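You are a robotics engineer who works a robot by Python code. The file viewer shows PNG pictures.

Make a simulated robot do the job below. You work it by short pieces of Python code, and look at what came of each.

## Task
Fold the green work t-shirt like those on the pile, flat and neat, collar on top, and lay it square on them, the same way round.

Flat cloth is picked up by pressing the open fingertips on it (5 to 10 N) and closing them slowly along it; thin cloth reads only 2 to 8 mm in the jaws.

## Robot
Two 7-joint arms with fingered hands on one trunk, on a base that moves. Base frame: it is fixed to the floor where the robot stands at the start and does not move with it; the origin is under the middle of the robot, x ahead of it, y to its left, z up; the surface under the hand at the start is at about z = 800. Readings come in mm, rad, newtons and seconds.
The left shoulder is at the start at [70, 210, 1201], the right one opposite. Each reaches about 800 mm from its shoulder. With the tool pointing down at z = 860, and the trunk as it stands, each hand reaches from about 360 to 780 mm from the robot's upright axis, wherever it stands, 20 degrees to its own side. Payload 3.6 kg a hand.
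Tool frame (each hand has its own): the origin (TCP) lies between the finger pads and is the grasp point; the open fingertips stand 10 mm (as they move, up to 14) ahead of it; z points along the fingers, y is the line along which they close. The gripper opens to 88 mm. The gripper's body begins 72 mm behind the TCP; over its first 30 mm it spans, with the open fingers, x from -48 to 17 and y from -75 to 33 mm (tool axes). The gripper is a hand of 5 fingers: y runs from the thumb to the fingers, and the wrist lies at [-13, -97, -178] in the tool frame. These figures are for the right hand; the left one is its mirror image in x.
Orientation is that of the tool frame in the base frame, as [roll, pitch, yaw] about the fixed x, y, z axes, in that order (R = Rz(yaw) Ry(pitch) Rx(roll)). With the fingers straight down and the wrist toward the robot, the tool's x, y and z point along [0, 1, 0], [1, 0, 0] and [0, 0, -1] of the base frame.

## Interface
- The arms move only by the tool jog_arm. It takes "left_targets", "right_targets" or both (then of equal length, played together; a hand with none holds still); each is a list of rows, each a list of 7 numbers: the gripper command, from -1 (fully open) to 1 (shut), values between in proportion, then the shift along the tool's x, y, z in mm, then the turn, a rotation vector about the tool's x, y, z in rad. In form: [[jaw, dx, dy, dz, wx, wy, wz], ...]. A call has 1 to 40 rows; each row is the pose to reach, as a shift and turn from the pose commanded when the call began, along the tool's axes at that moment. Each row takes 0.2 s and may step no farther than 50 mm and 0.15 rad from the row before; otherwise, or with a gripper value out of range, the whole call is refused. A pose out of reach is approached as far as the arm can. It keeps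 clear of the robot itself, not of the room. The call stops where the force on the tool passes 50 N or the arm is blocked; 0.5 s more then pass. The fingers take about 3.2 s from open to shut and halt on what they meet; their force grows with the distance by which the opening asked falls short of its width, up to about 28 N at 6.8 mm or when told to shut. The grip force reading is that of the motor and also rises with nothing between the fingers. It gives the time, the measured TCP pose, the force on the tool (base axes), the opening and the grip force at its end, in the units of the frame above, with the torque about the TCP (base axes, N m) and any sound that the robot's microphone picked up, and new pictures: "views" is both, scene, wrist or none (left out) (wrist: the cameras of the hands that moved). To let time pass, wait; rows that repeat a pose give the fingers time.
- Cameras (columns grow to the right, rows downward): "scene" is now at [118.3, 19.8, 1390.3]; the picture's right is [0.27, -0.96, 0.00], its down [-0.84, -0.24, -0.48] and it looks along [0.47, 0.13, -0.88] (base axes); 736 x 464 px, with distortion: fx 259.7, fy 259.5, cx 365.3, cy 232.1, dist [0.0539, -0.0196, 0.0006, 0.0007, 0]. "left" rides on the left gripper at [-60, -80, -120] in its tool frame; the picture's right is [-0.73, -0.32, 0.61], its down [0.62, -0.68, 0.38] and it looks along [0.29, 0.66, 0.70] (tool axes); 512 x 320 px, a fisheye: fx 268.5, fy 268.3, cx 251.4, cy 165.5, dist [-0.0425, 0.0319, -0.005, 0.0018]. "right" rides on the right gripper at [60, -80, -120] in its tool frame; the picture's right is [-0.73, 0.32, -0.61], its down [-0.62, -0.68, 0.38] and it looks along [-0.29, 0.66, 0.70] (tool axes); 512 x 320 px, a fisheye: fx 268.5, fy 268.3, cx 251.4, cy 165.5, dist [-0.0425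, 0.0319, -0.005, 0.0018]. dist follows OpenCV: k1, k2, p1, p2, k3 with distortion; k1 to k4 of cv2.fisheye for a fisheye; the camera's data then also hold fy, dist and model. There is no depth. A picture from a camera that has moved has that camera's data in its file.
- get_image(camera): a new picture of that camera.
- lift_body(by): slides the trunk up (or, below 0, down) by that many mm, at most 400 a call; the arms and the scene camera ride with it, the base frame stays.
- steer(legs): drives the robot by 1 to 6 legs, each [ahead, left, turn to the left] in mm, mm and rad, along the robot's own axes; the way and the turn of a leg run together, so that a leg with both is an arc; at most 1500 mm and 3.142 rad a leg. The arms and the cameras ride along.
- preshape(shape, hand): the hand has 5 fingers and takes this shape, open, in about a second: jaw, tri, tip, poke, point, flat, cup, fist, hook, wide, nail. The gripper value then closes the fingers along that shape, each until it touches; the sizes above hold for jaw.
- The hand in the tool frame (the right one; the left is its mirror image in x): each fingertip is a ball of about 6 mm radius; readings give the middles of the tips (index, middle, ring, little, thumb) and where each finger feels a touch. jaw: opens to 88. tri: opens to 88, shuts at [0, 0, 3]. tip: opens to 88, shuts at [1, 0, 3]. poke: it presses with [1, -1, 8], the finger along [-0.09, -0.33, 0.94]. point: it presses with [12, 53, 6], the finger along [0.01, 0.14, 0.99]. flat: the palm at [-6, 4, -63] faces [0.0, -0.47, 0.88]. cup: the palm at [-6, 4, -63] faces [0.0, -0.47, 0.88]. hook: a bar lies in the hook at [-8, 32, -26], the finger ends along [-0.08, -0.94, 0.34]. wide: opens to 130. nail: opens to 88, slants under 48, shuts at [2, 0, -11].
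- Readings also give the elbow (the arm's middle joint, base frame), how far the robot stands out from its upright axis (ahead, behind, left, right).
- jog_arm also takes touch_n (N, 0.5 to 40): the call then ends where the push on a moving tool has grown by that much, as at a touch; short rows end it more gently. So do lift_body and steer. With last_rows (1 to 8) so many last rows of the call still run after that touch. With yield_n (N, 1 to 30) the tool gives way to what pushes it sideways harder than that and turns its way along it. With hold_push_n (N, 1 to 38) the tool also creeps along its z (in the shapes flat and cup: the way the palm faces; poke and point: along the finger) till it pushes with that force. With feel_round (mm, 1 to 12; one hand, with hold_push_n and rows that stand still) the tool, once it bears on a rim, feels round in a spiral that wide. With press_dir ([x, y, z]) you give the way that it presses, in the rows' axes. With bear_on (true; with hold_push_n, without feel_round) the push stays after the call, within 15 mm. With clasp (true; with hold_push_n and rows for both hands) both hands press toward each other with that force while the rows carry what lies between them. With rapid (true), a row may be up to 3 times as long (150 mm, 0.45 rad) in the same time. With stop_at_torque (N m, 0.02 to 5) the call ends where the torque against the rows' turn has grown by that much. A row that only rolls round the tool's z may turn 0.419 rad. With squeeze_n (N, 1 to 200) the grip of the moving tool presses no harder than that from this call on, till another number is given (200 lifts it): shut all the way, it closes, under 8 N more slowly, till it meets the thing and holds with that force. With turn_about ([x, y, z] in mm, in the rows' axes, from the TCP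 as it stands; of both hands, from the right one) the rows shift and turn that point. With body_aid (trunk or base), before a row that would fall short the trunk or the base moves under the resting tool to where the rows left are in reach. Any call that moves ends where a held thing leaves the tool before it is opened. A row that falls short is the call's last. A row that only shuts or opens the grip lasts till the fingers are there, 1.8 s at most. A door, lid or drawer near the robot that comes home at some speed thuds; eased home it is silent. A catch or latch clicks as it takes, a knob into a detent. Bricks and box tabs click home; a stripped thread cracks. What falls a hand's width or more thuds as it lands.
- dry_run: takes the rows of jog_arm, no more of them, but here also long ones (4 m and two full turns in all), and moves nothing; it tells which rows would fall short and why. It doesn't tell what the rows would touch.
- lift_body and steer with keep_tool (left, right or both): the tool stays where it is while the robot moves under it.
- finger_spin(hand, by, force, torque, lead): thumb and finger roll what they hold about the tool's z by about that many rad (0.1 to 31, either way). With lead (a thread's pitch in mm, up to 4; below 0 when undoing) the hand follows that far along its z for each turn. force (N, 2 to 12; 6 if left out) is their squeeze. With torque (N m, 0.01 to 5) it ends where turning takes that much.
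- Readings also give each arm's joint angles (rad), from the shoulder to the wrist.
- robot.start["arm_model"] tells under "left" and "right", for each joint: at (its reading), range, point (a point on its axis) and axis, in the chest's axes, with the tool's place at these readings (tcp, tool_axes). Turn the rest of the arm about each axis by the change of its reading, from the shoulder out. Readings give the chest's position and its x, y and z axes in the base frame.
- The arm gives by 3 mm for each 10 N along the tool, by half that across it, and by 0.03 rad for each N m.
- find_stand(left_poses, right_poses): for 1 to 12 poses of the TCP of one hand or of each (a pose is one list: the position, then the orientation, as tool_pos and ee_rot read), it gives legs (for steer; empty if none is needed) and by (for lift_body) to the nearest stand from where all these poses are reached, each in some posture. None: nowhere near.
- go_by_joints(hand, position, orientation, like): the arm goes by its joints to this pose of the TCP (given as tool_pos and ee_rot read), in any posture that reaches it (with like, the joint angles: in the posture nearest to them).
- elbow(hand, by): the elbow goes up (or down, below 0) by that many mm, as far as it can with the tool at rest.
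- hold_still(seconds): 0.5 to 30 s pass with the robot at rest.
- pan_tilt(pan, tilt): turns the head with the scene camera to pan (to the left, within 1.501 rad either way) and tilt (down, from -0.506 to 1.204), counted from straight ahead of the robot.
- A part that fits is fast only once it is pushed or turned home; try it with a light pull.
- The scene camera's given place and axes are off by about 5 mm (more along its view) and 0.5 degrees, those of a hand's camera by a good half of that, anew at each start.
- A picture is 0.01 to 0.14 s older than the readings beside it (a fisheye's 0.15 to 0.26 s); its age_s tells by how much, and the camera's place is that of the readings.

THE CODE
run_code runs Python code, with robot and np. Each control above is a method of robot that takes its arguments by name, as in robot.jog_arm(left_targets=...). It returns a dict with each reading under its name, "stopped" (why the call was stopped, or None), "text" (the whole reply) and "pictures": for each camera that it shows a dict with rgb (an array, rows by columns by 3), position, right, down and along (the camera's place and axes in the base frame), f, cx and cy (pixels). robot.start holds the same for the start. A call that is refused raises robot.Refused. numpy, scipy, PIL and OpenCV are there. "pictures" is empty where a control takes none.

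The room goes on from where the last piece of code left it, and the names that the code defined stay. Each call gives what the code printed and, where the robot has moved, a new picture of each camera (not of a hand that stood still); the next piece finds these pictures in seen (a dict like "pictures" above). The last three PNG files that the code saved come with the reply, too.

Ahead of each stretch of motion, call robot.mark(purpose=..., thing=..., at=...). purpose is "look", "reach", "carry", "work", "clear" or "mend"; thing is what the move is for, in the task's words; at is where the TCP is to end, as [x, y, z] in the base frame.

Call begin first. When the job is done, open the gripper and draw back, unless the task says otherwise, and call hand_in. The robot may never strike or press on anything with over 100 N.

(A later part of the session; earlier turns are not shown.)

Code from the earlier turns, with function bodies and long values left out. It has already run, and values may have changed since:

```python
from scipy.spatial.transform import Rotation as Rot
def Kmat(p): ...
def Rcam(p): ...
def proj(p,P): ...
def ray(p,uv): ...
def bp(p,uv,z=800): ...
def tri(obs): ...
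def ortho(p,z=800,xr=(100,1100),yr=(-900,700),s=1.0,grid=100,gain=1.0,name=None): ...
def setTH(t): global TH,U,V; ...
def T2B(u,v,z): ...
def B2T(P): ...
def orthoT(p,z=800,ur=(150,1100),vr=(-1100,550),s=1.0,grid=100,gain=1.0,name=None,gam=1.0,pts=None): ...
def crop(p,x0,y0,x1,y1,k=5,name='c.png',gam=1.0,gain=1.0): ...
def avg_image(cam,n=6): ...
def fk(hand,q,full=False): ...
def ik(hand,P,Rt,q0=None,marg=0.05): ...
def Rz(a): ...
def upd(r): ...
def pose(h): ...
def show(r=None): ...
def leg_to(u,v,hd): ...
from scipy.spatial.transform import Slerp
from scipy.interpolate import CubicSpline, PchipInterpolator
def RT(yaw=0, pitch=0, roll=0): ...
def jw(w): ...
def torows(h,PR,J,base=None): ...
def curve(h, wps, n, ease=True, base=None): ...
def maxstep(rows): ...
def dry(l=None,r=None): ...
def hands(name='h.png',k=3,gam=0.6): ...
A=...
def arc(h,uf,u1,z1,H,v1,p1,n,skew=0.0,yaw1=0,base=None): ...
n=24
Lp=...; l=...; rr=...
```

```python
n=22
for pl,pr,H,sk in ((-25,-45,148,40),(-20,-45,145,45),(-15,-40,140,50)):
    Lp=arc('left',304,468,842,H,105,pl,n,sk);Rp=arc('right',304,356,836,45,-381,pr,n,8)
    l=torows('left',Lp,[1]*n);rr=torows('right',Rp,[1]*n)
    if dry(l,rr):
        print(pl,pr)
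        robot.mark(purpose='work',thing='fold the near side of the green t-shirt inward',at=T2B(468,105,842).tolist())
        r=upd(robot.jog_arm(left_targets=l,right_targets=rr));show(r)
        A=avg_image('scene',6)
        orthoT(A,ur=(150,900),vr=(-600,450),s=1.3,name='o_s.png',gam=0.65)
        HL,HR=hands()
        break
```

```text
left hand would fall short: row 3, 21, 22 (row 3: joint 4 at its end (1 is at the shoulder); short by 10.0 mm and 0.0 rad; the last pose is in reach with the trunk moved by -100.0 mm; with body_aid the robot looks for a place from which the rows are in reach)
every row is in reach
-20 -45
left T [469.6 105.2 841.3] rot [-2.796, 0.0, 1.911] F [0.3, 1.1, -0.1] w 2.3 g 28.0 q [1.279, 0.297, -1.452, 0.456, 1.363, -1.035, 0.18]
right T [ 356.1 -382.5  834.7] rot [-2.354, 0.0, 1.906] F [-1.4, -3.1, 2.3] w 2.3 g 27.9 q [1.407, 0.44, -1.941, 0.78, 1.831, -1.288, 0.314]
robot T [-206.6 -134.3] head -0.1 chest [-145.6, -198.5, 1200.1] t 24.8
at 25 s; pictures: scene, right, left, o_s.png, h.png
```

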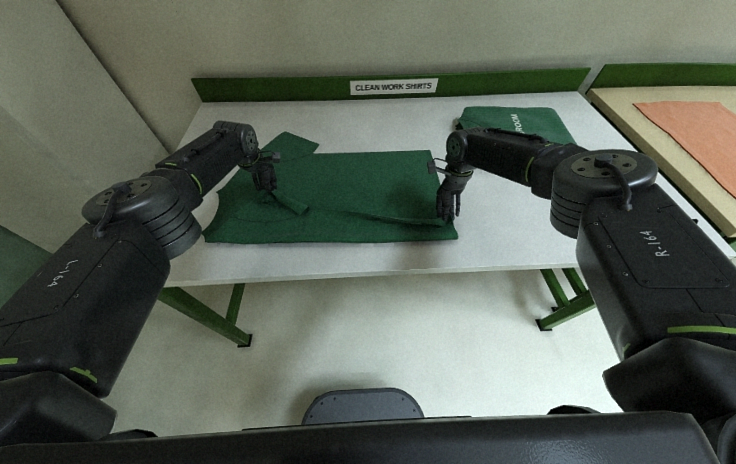

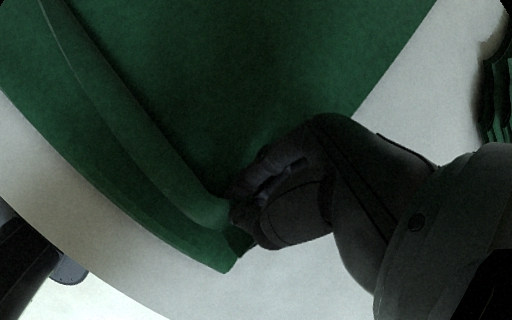

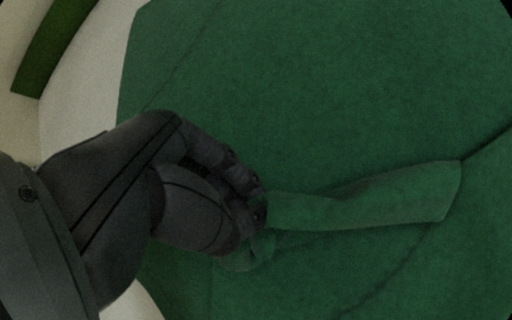

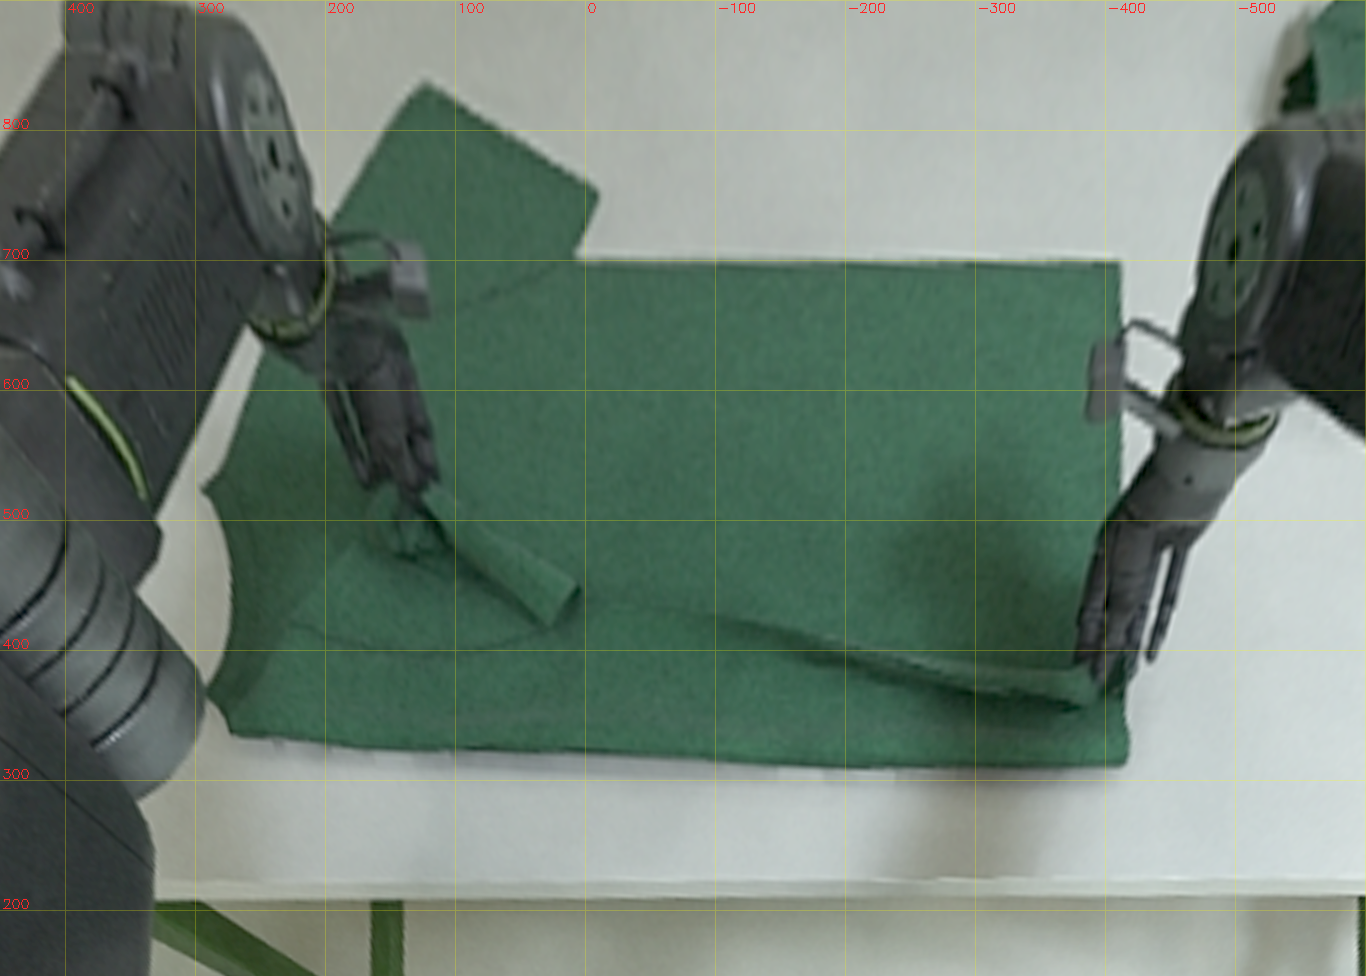

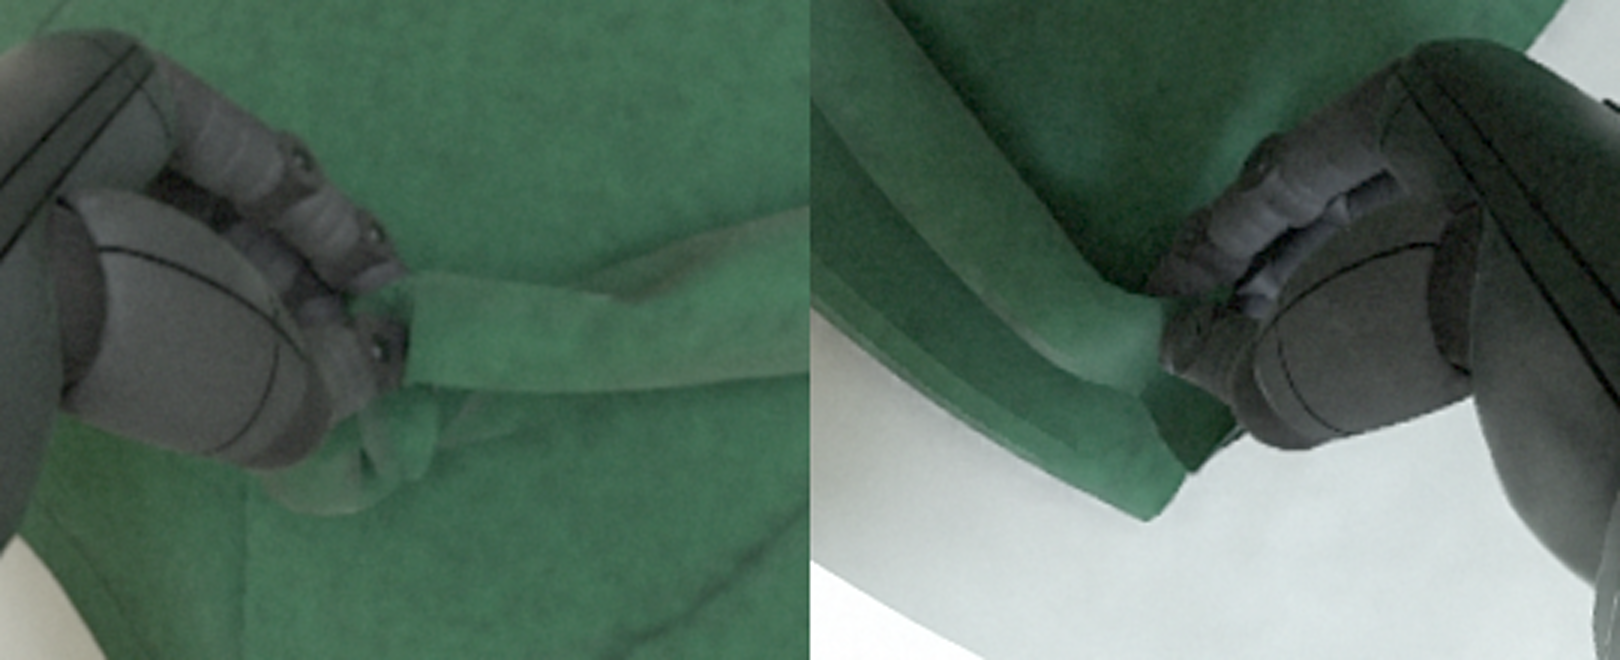

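```python
n=8
l=torows('left',curve('left',[((462,105,828),RT(0,-22)),((432,108,822),RT(0,-35))],n),[1]*n)
rr=torows('right',curve('right',[((356,-381,824),RT(0,-48))],n),[1]*n)
if dry(l,rr):
    robot.mark(purpose='work',thing='lay down the near side of the green t-shirt',at=T2B(432,108,822).tolist())
    r=upd(robot.jog_arm(left_targets=l,right_targets=rr));show(r)
    A=avg_image('scene',6)
    orthoT(A,z=803,ur=(150,900),vr=(-600,450),s=1.3,name='o_s.png',gam=0.65)
    HL,HR=hands()
```

```text
left hand would fall short: row 4, 5, 6, 7, 8 (row 4: the arm is stretched; short by 7.0 mm and 0.052 rad; the last pose is in reach with the trunk moved by -100.0 mm; with body_aid the robot looks for a place from which the rows are in reach)
at 25 s; pictures: scene
```

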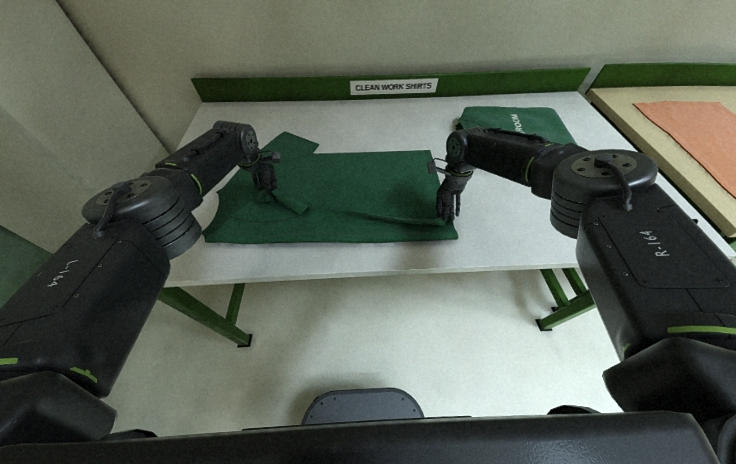

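```python
n=8
l=torows('left',curve('left',[((460,105,829),RT(0,-20)),((434,108,822),RT(0,-26))],n),[1]*n)
rr=torows('right',curve('right',[((356,-381,824),RT(0,-48))],n),[1]*n)
if dry(l,rr):
    robot.mark(purpose='work',thing='lay down the near side of the green t-shirt',at=T2B(434,108,822).tolist())
    r=upd(robot.jog_arm(left_targets=l,right_targets=rr));show(r)
    A=avg_image('scene',6)
    orthoT(A,z=803,ur=(150,900),vr=(-600,450),s=1.3,name='o_s.png',gam=0.65)
    HL,HR=hands()
```

```text
every row is in reach
left T [432.  109.1 822.9] rot [-2.681, -0.002, 1.912] F [1.0, 1.3, 0.4] w 2.3 g 28.1 q [1.237, 0.389, -1.461, 0.63, 1.351, -1.129, 0.265]
right T [ 356.  -380.6  824.2] rot [-2.307, 0.004, 1.912] F [-1.5, -3.4, 2.9] w 2.3 g 27.4 q [1.356, 0.356, -1.923, 0.613, 1.854, -1.344, 0.229]
robot T [-206.6 -134.3] head -0.1 chest [-145.8, -198.3, 1200.1] t 27.6
at 28 s; pictures: scene, right, left, o_s.png, h.png
```

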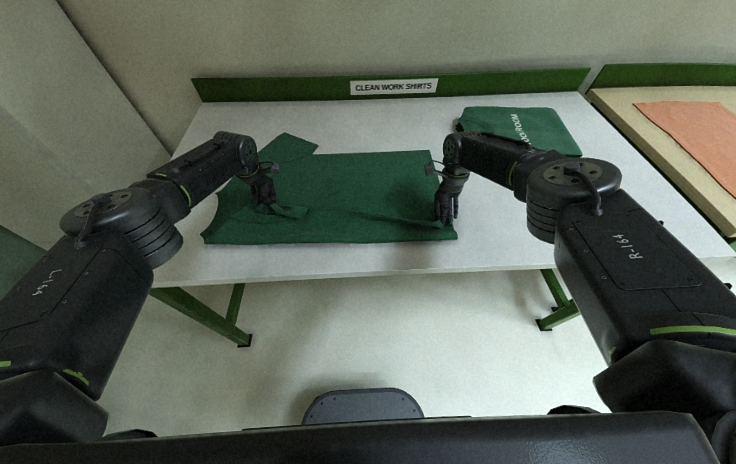

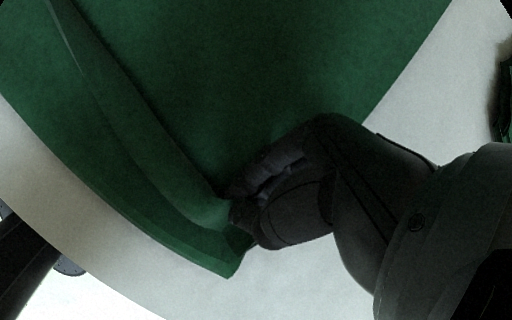

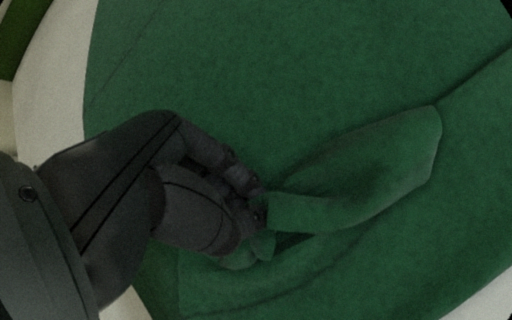

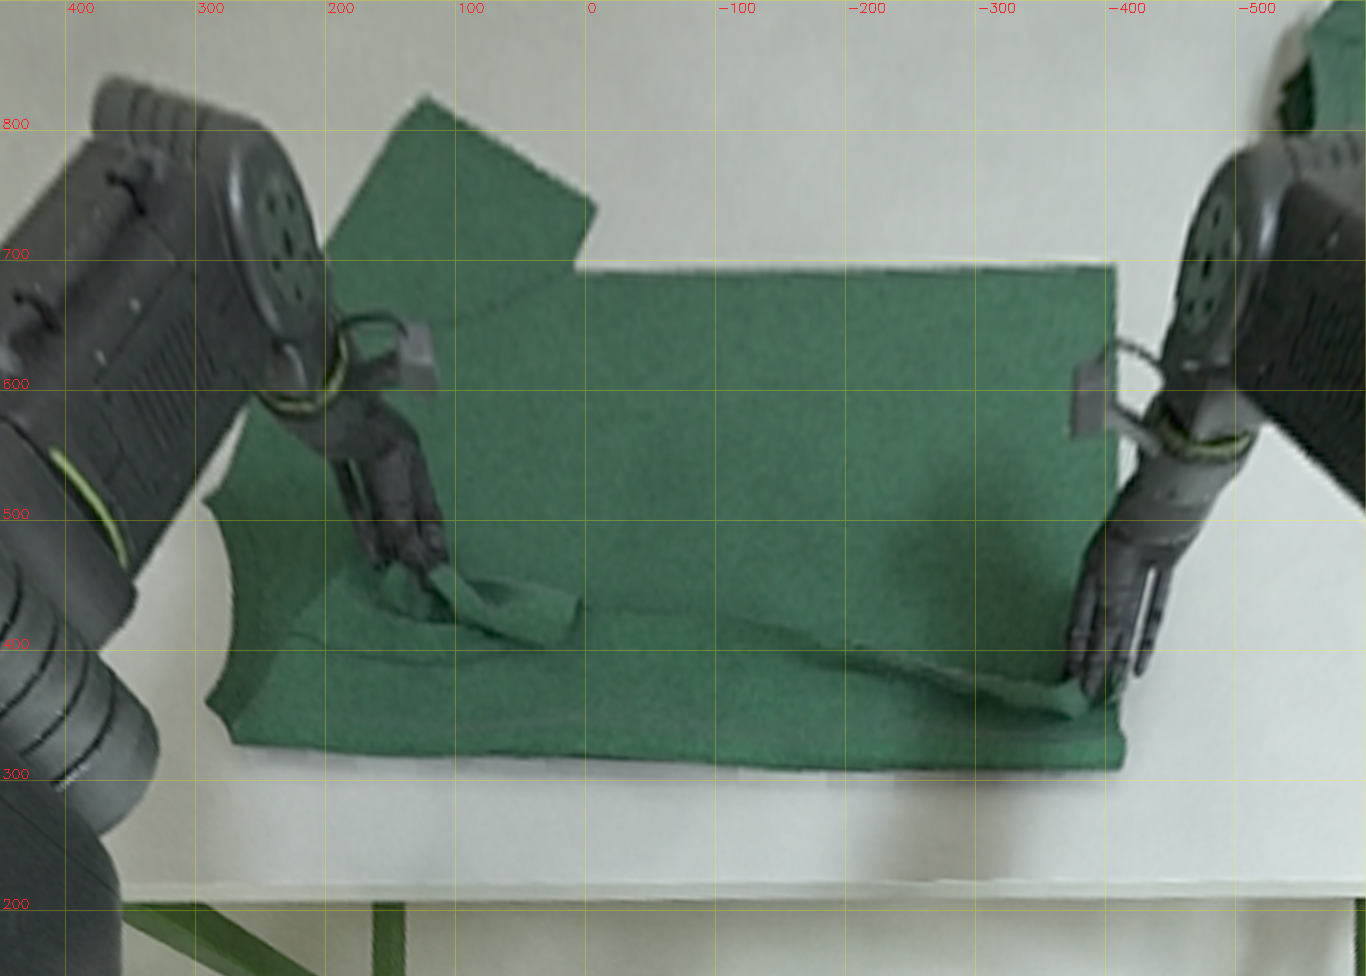

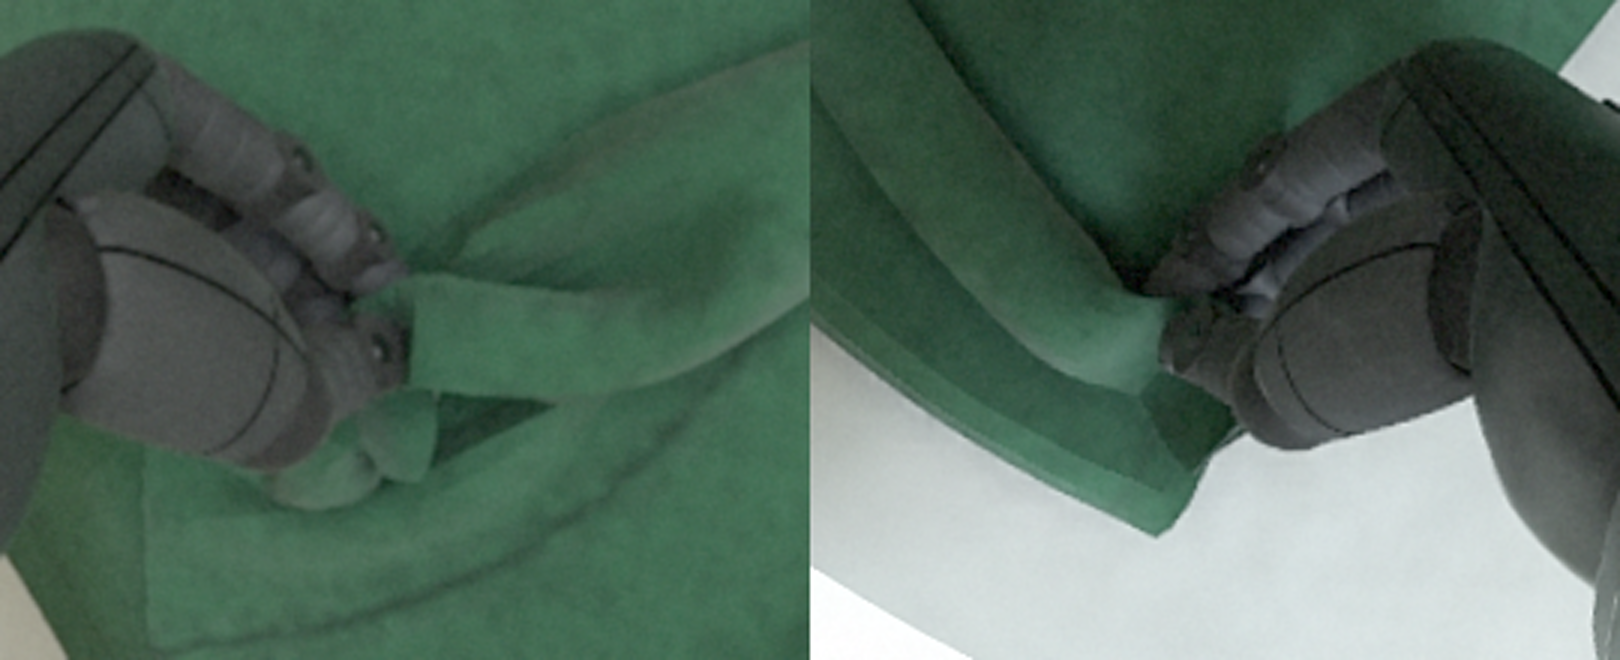

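```python
def spl(h,wps,step=22,base=None,n=None):
    p0,R0=base if base is not None else pose(h)
    P=np.array([p0]+[T2B(*w[0]) for w in wps]);Rs=Rot.from_matrix([R0]+[w[1] for w in wps])
    d=np.linalg.norm(np.diff(P,axis=0),axis=1)+1e-3
    s=np.r_[0,np.cumsum(d)]/d.sum()
    if n is None:n=int(np.ceil(d.sum()/step))
    t=np.arange(1,n+1)/n;t=np.clip(0.6*t+0.4*(3*t**2-2*t**3),0,s[-1])
    f=PchipInterpolator(s,P);sl=Slerp(s,Rs)
    return [(f(x),sl(x).as_matrix()) for x in t]
W=[((415,106,890),RT(0,-20)),((335,105,950),RT(0,-12)),((265,105,935),RT(0,-6)),((235,105,900),RT(0,-5)),((298,105,922),RT(0,-12)),((360,105,885),RT(0,-20)),((420,105,836),RT(0,-26))]
Lp=spl('left',W,step=17)
l=torows('left',Lp,[1]*len(Lp));print(len(l),maxstep(l))
if dry(l):
    robot.mark(purpose='mend',thing='lay the near sleeve of the green t-shirt again so that the fold is straight',at=T2B(420,105,836).tolist())
    r=upd(robot.jog_arm(left_targets=l));show(r)
    A=avg_image('scene',6)
    orthoT(A,z=803,ur=(150,900),vr=(-600,450),s=1.3,name='o_s.png',gam=0.65)
    HL,HR=hands()
```

```text
30 (np.float64(25.7), np.float64(0.036))
every row is in reach
left T [419.  104.6 835.4] rot [-2.691, 0.006, 1.909] F [-0.2, 0.9, 0.1] w 2.3 g 27.9 q [1.25, 0.497, -1.484, 0.857, 1.328, -1.147, 0.389]
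right T [ 356.2 -380.5  823.9] rot [-2.307, 0.004, 1.913] F [-1.1, -3.0, 2.6] w 2.3 g 28.0 q [1.356, 0.356, -1.923, 0.614, 1.854, -1.342, 0.229]
robot T [-206.6 -134.3] head -0.1 chest [-145.5, -198.4, 1200.1] t 34.2
at 34 s; pictures: scene, left, o_s.png, h.png
```

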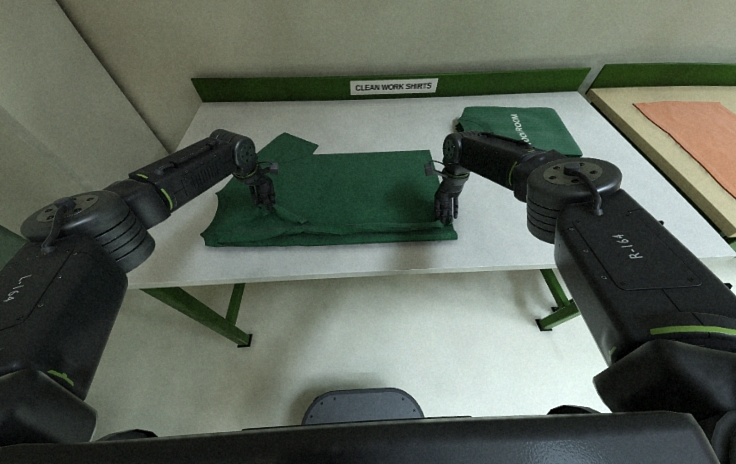

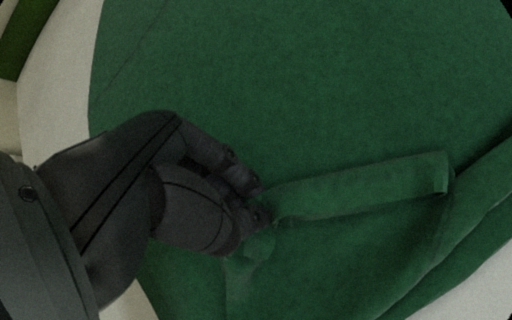

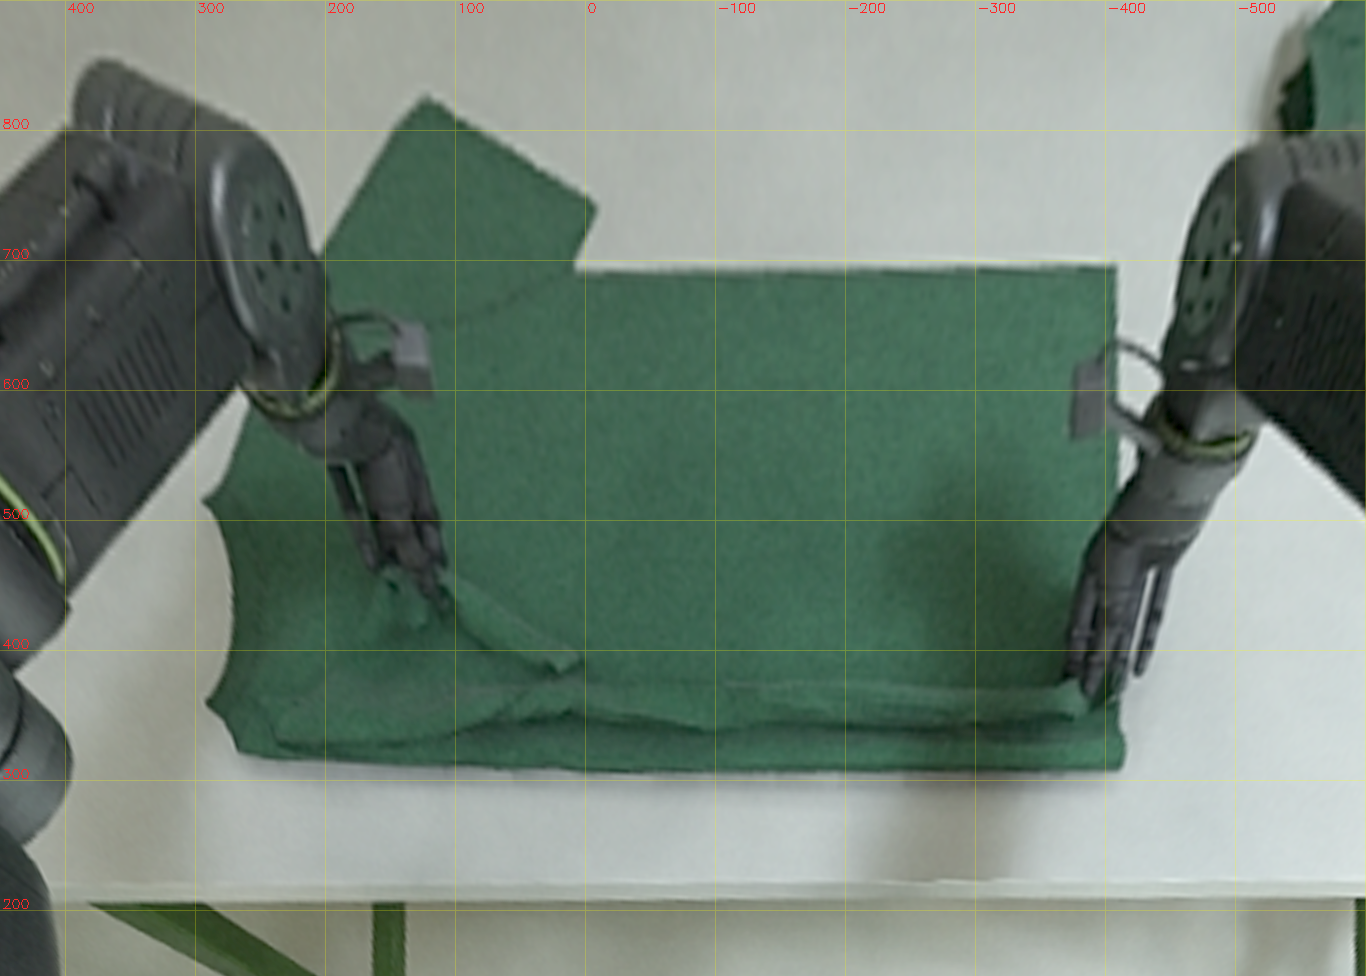

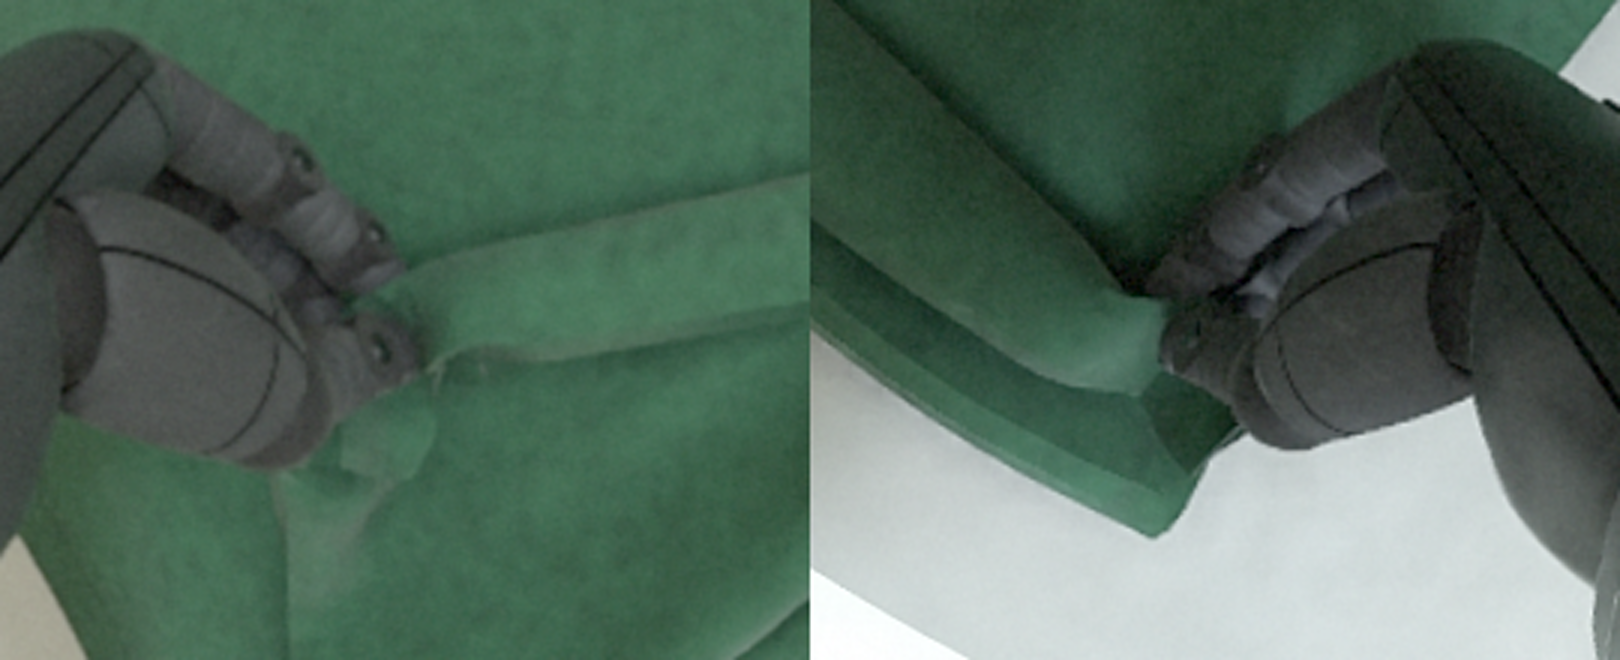

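```python
n=12
Lp=spl('left',[((375,105,915),RT(0,-20)),((283,105,990),RT(0,-8))],n=n)
Rp=spl('right',[((335,-381,850),RT(0,-35)),((288,-381,870),RT(0,-20))],n=n)
l=torows('left',Lp,[1]*n);rr=torows('right',Rp,[1]*n)
if dry(l,rr):
    robot.mark(purpose='mend',thing='lift the near side of the green t-shirt to shake out a pleat',at=T2B(283,105,990).tolist())
    r=upd(robot.jog_arm(left_targets=l,right_targets=rr));show(r)
    A=avg_image('scene',6)
    crop(A,170,110,500,290,4,'c.png',gam=0.6)
    orthoT(A,z=803,ur=(150,900),vr=(-600,450),s=1.3,name='o_s.png',gam=0.65)
```

```text
every row is in reach
left T [283.1 104.2 989.7] rot [-3.002, -0.005, 1.914] F [0.1, 0.6, -0.4] w 2.3 g 27.9 q [1.438, 1.131, -1.48, 2.093, 1.075, -1.293, 1.021]
right T [ 287.1 -381.2  870.4] rot [-2.786, -0.005, 1.909] F [-0.4, -1.7, 1.0] w 2.3 g 28.5 q [1.684, 0.911, -2.14, 1.806, 1.246, -0.916, 1.04]
robot T [-206.6 -134.3] head -0.1 chest [-147.1, -198.7, 1200.0] t 37.9
at 38 s; pictures: scene, right, left, c.png, o_s.png
```

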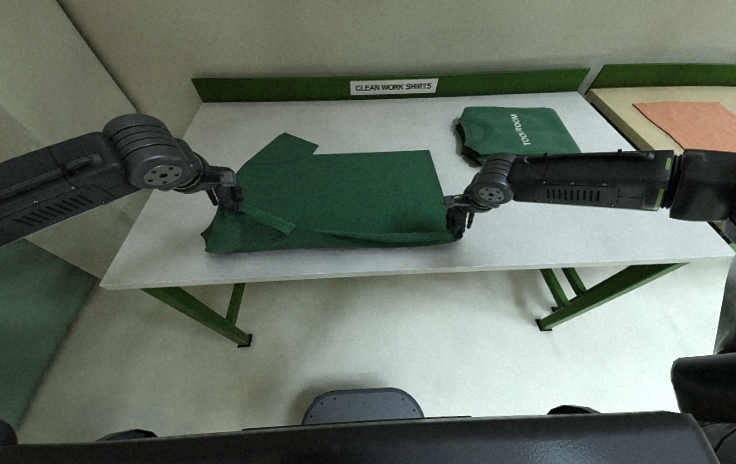

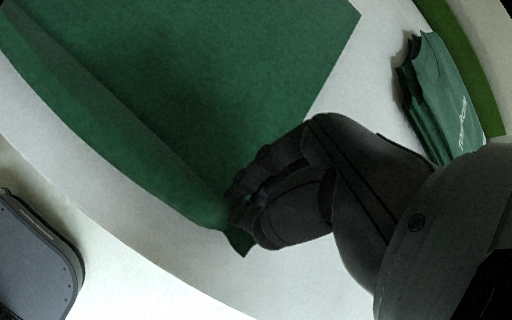

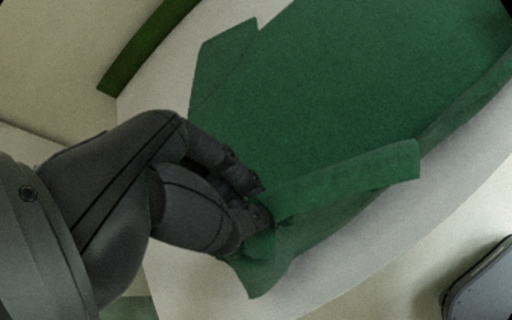

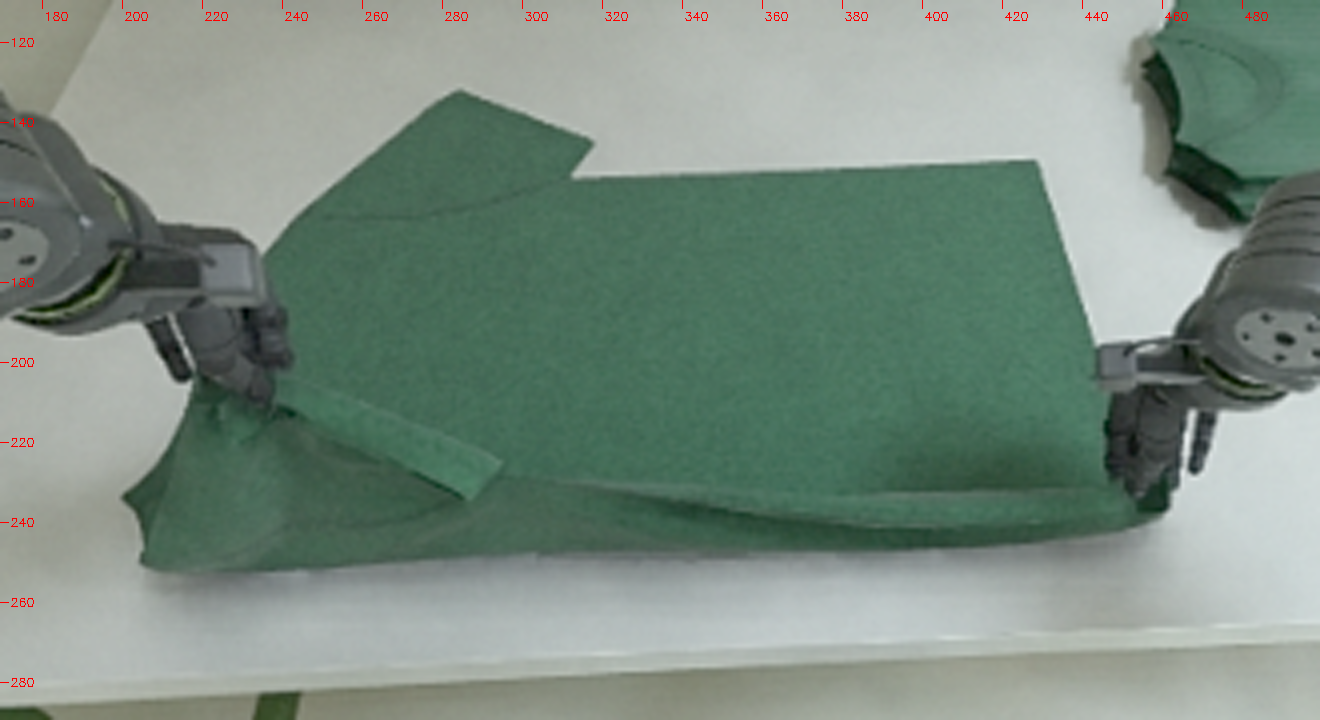

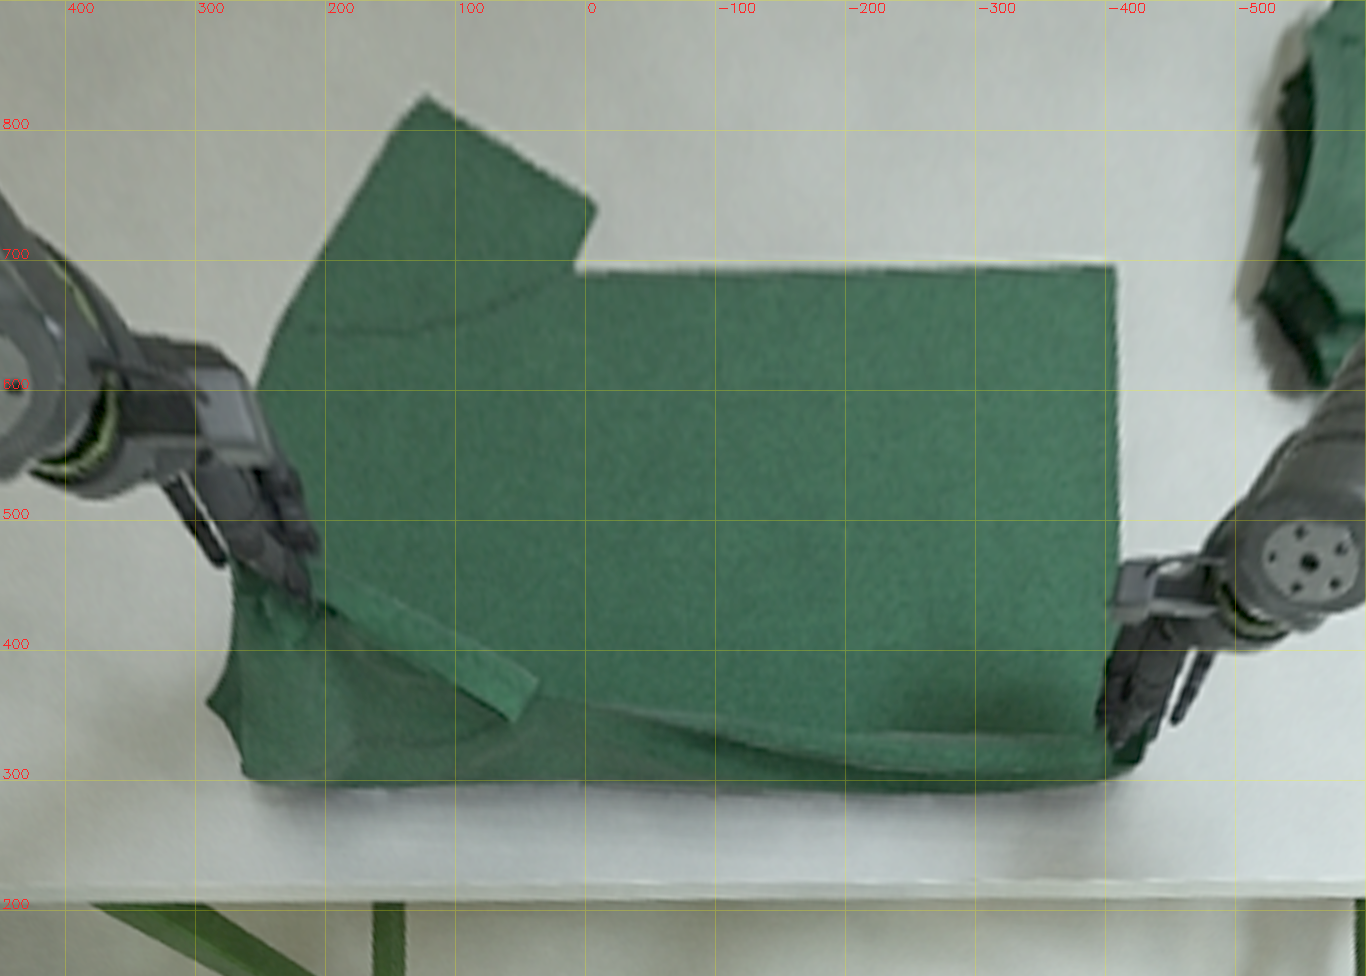

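```python
n=14
Lp=spl('left',[((312,105,952),RT(0,-12)),((442,105,828),RT(0,-23))],n=n)
Rp=spl('right',[((308,-381,852),RT(0,-28)),((352,-381,825),RT(0,-48))],n=n)
l=torows('left',Lp,[1]*n);rr=torows('right',Rp,[1]*n)
if dry(l,rr):
    robot.mark(purpose='work',thing='fold the near side of the green t-shirt inward',at=T2B(442,105,828).tolist())
    r=upd(robot.jog_arm(left_targets=l,right_targets=rr));show(r)
    A=avg_image('scene',6)
    crop(A,170,110,500,290,4,'c.png',gam=0.6)
    orthoT(A,z=803,ur=(150,900),vr=(-600,450),s=1.3,name='o_s.png',gam=0.65)
    HL,HR=hands()
```

```text
every row is in reach
left T [443.  104.5 828.5] rot [-2.742, -0.002, 1.909] F [0.2, 0.8, -1.2] w 2.3 g 27.7 q [1.251, 0.401, -1.487, 0.668, 1.342, -1.075, 0.3]
right T [ 352.  -380.4  825.4] rot [-2.309, 0.0, 1.908] F [-2.0, -2.7, 1.9] w 2.0 g 27.7 q [1.375, 0.382, -1.958, 0.674, 1.876, -1.321, 0.258]
robot T [-206.6 -134.3] head -0.1 chest [-145.8, -198.3, 1200.7] t 42.0
at 42 s; pictures: scene, right, left, c.png, o_s.png, h.png
```

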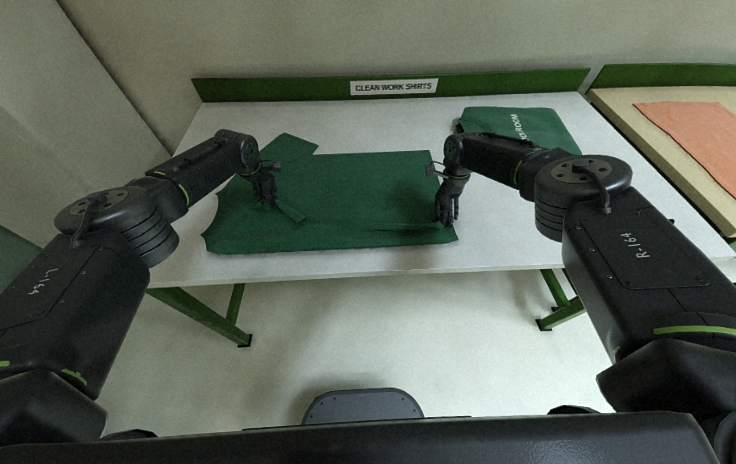

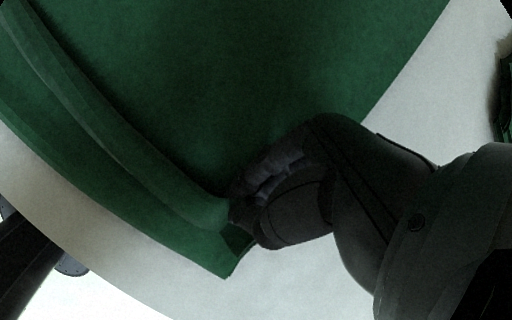

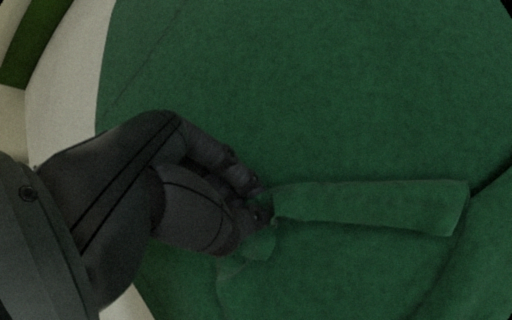

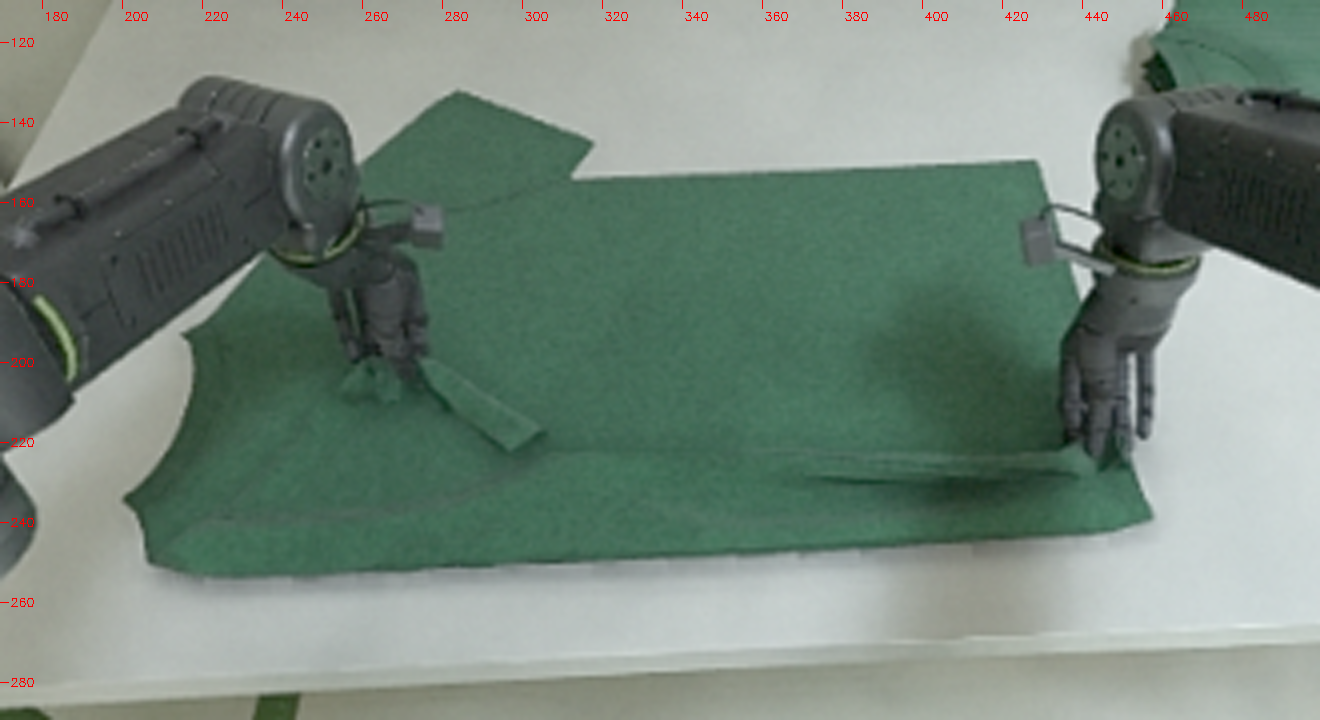

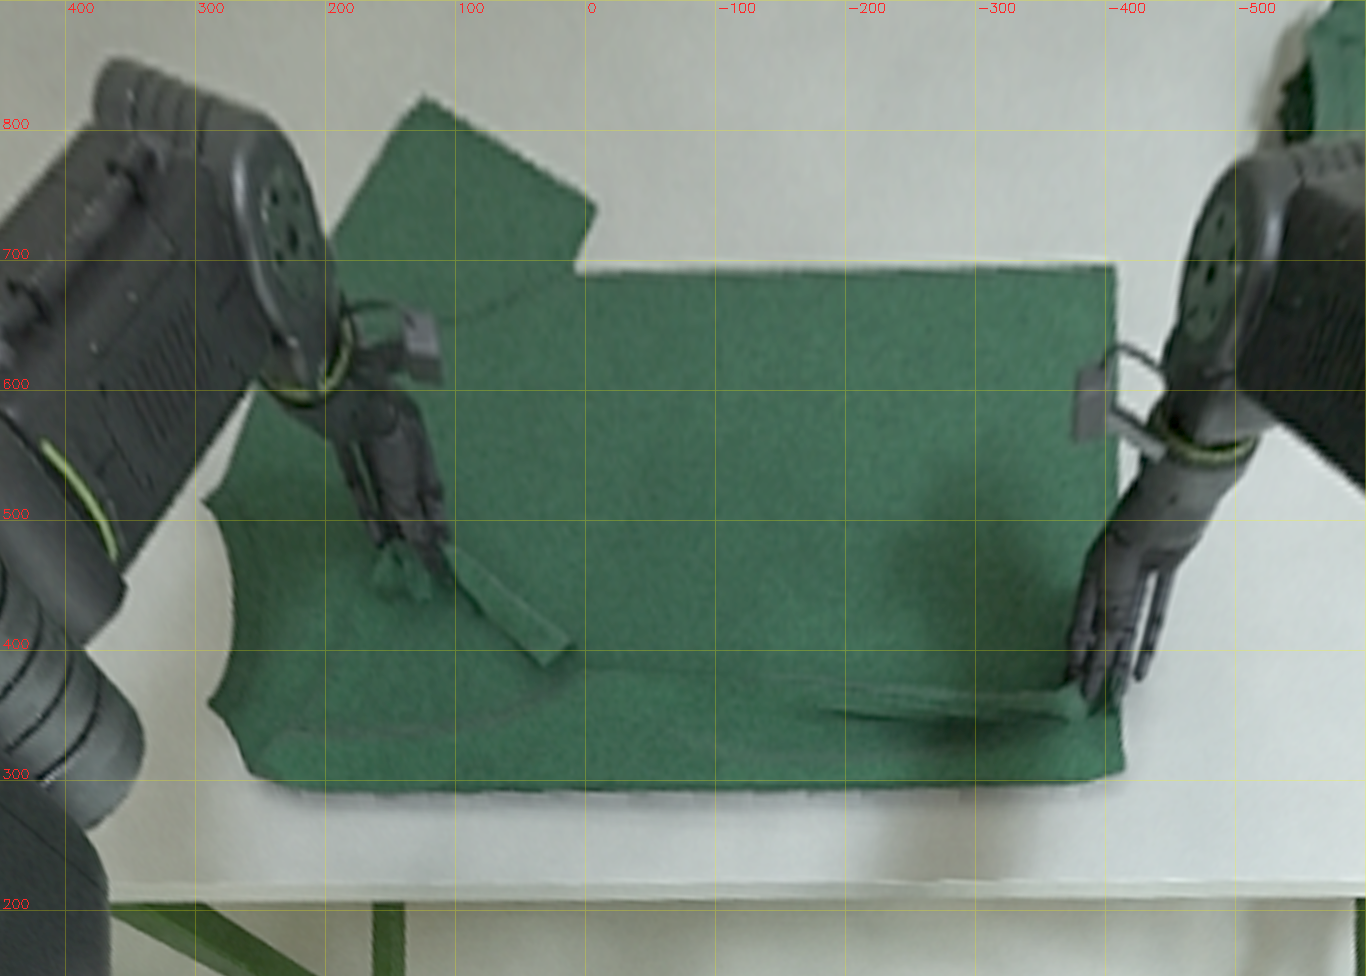

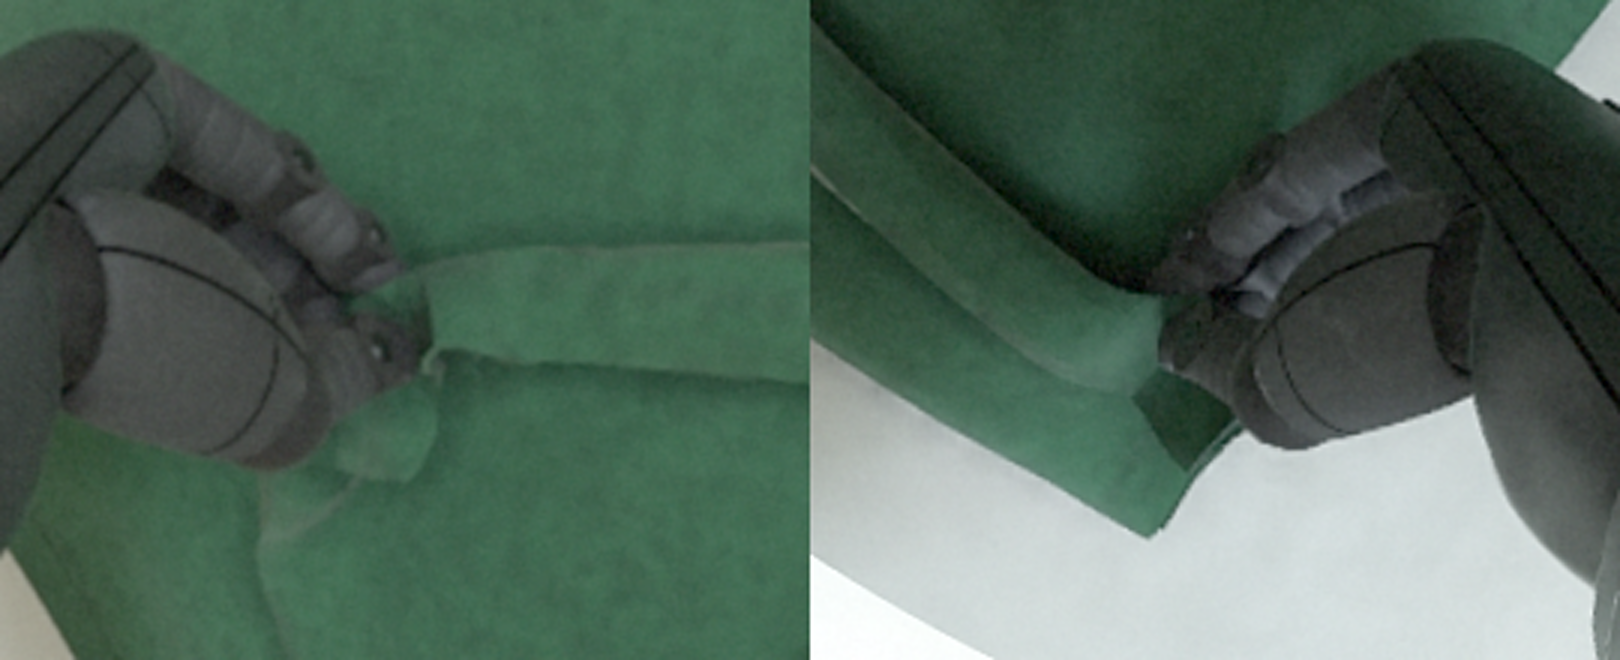

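```python
n=4
Lp=spl('left',[((462,105,826),RT(0,-19))],n=n)
Rp=spl('right',[((360,-380,823),RT(0,-46))],n=n)
l=torows('left',Lp,[1]*n);rr=torows('right',Rp,[1]*n)
if dry(l,rr):
    r=upd(robot.jog_arm(left_targets=l,right_targets=rr));show(r)
    A=avg_image('scene',6)
    orthoT(A,z=803,ur=(150,900),vr=(-600,450),s=1.3,name='o_s.png',gam=0.65)
```

```text
every row is in reach
left T [461.4 105.  826.4] rot [-2.81, 0.003, 1.909] F [-0.5, 1.2, -0.7] w 2.3 g 28.1 q [1.244, 0.36, -1.466, 0.579, 1.333, -0.998, 0.257]
right T [ 360.4 -380.4  822.9] rot [-2.333, 0.0, 1.918] F [-1.9, -2.6, 2.0] w 2.0 g 28.4 q [1.363, 0.356, -1.948, 0.618, 1.871, -1.309, 0.223]
robot T [-206.6 -134.3] head -0.1 chest [-145.8, -198.3, 1200.7] t 44.1
at 44 s; pictures: scene, right, left, o_s.png
```

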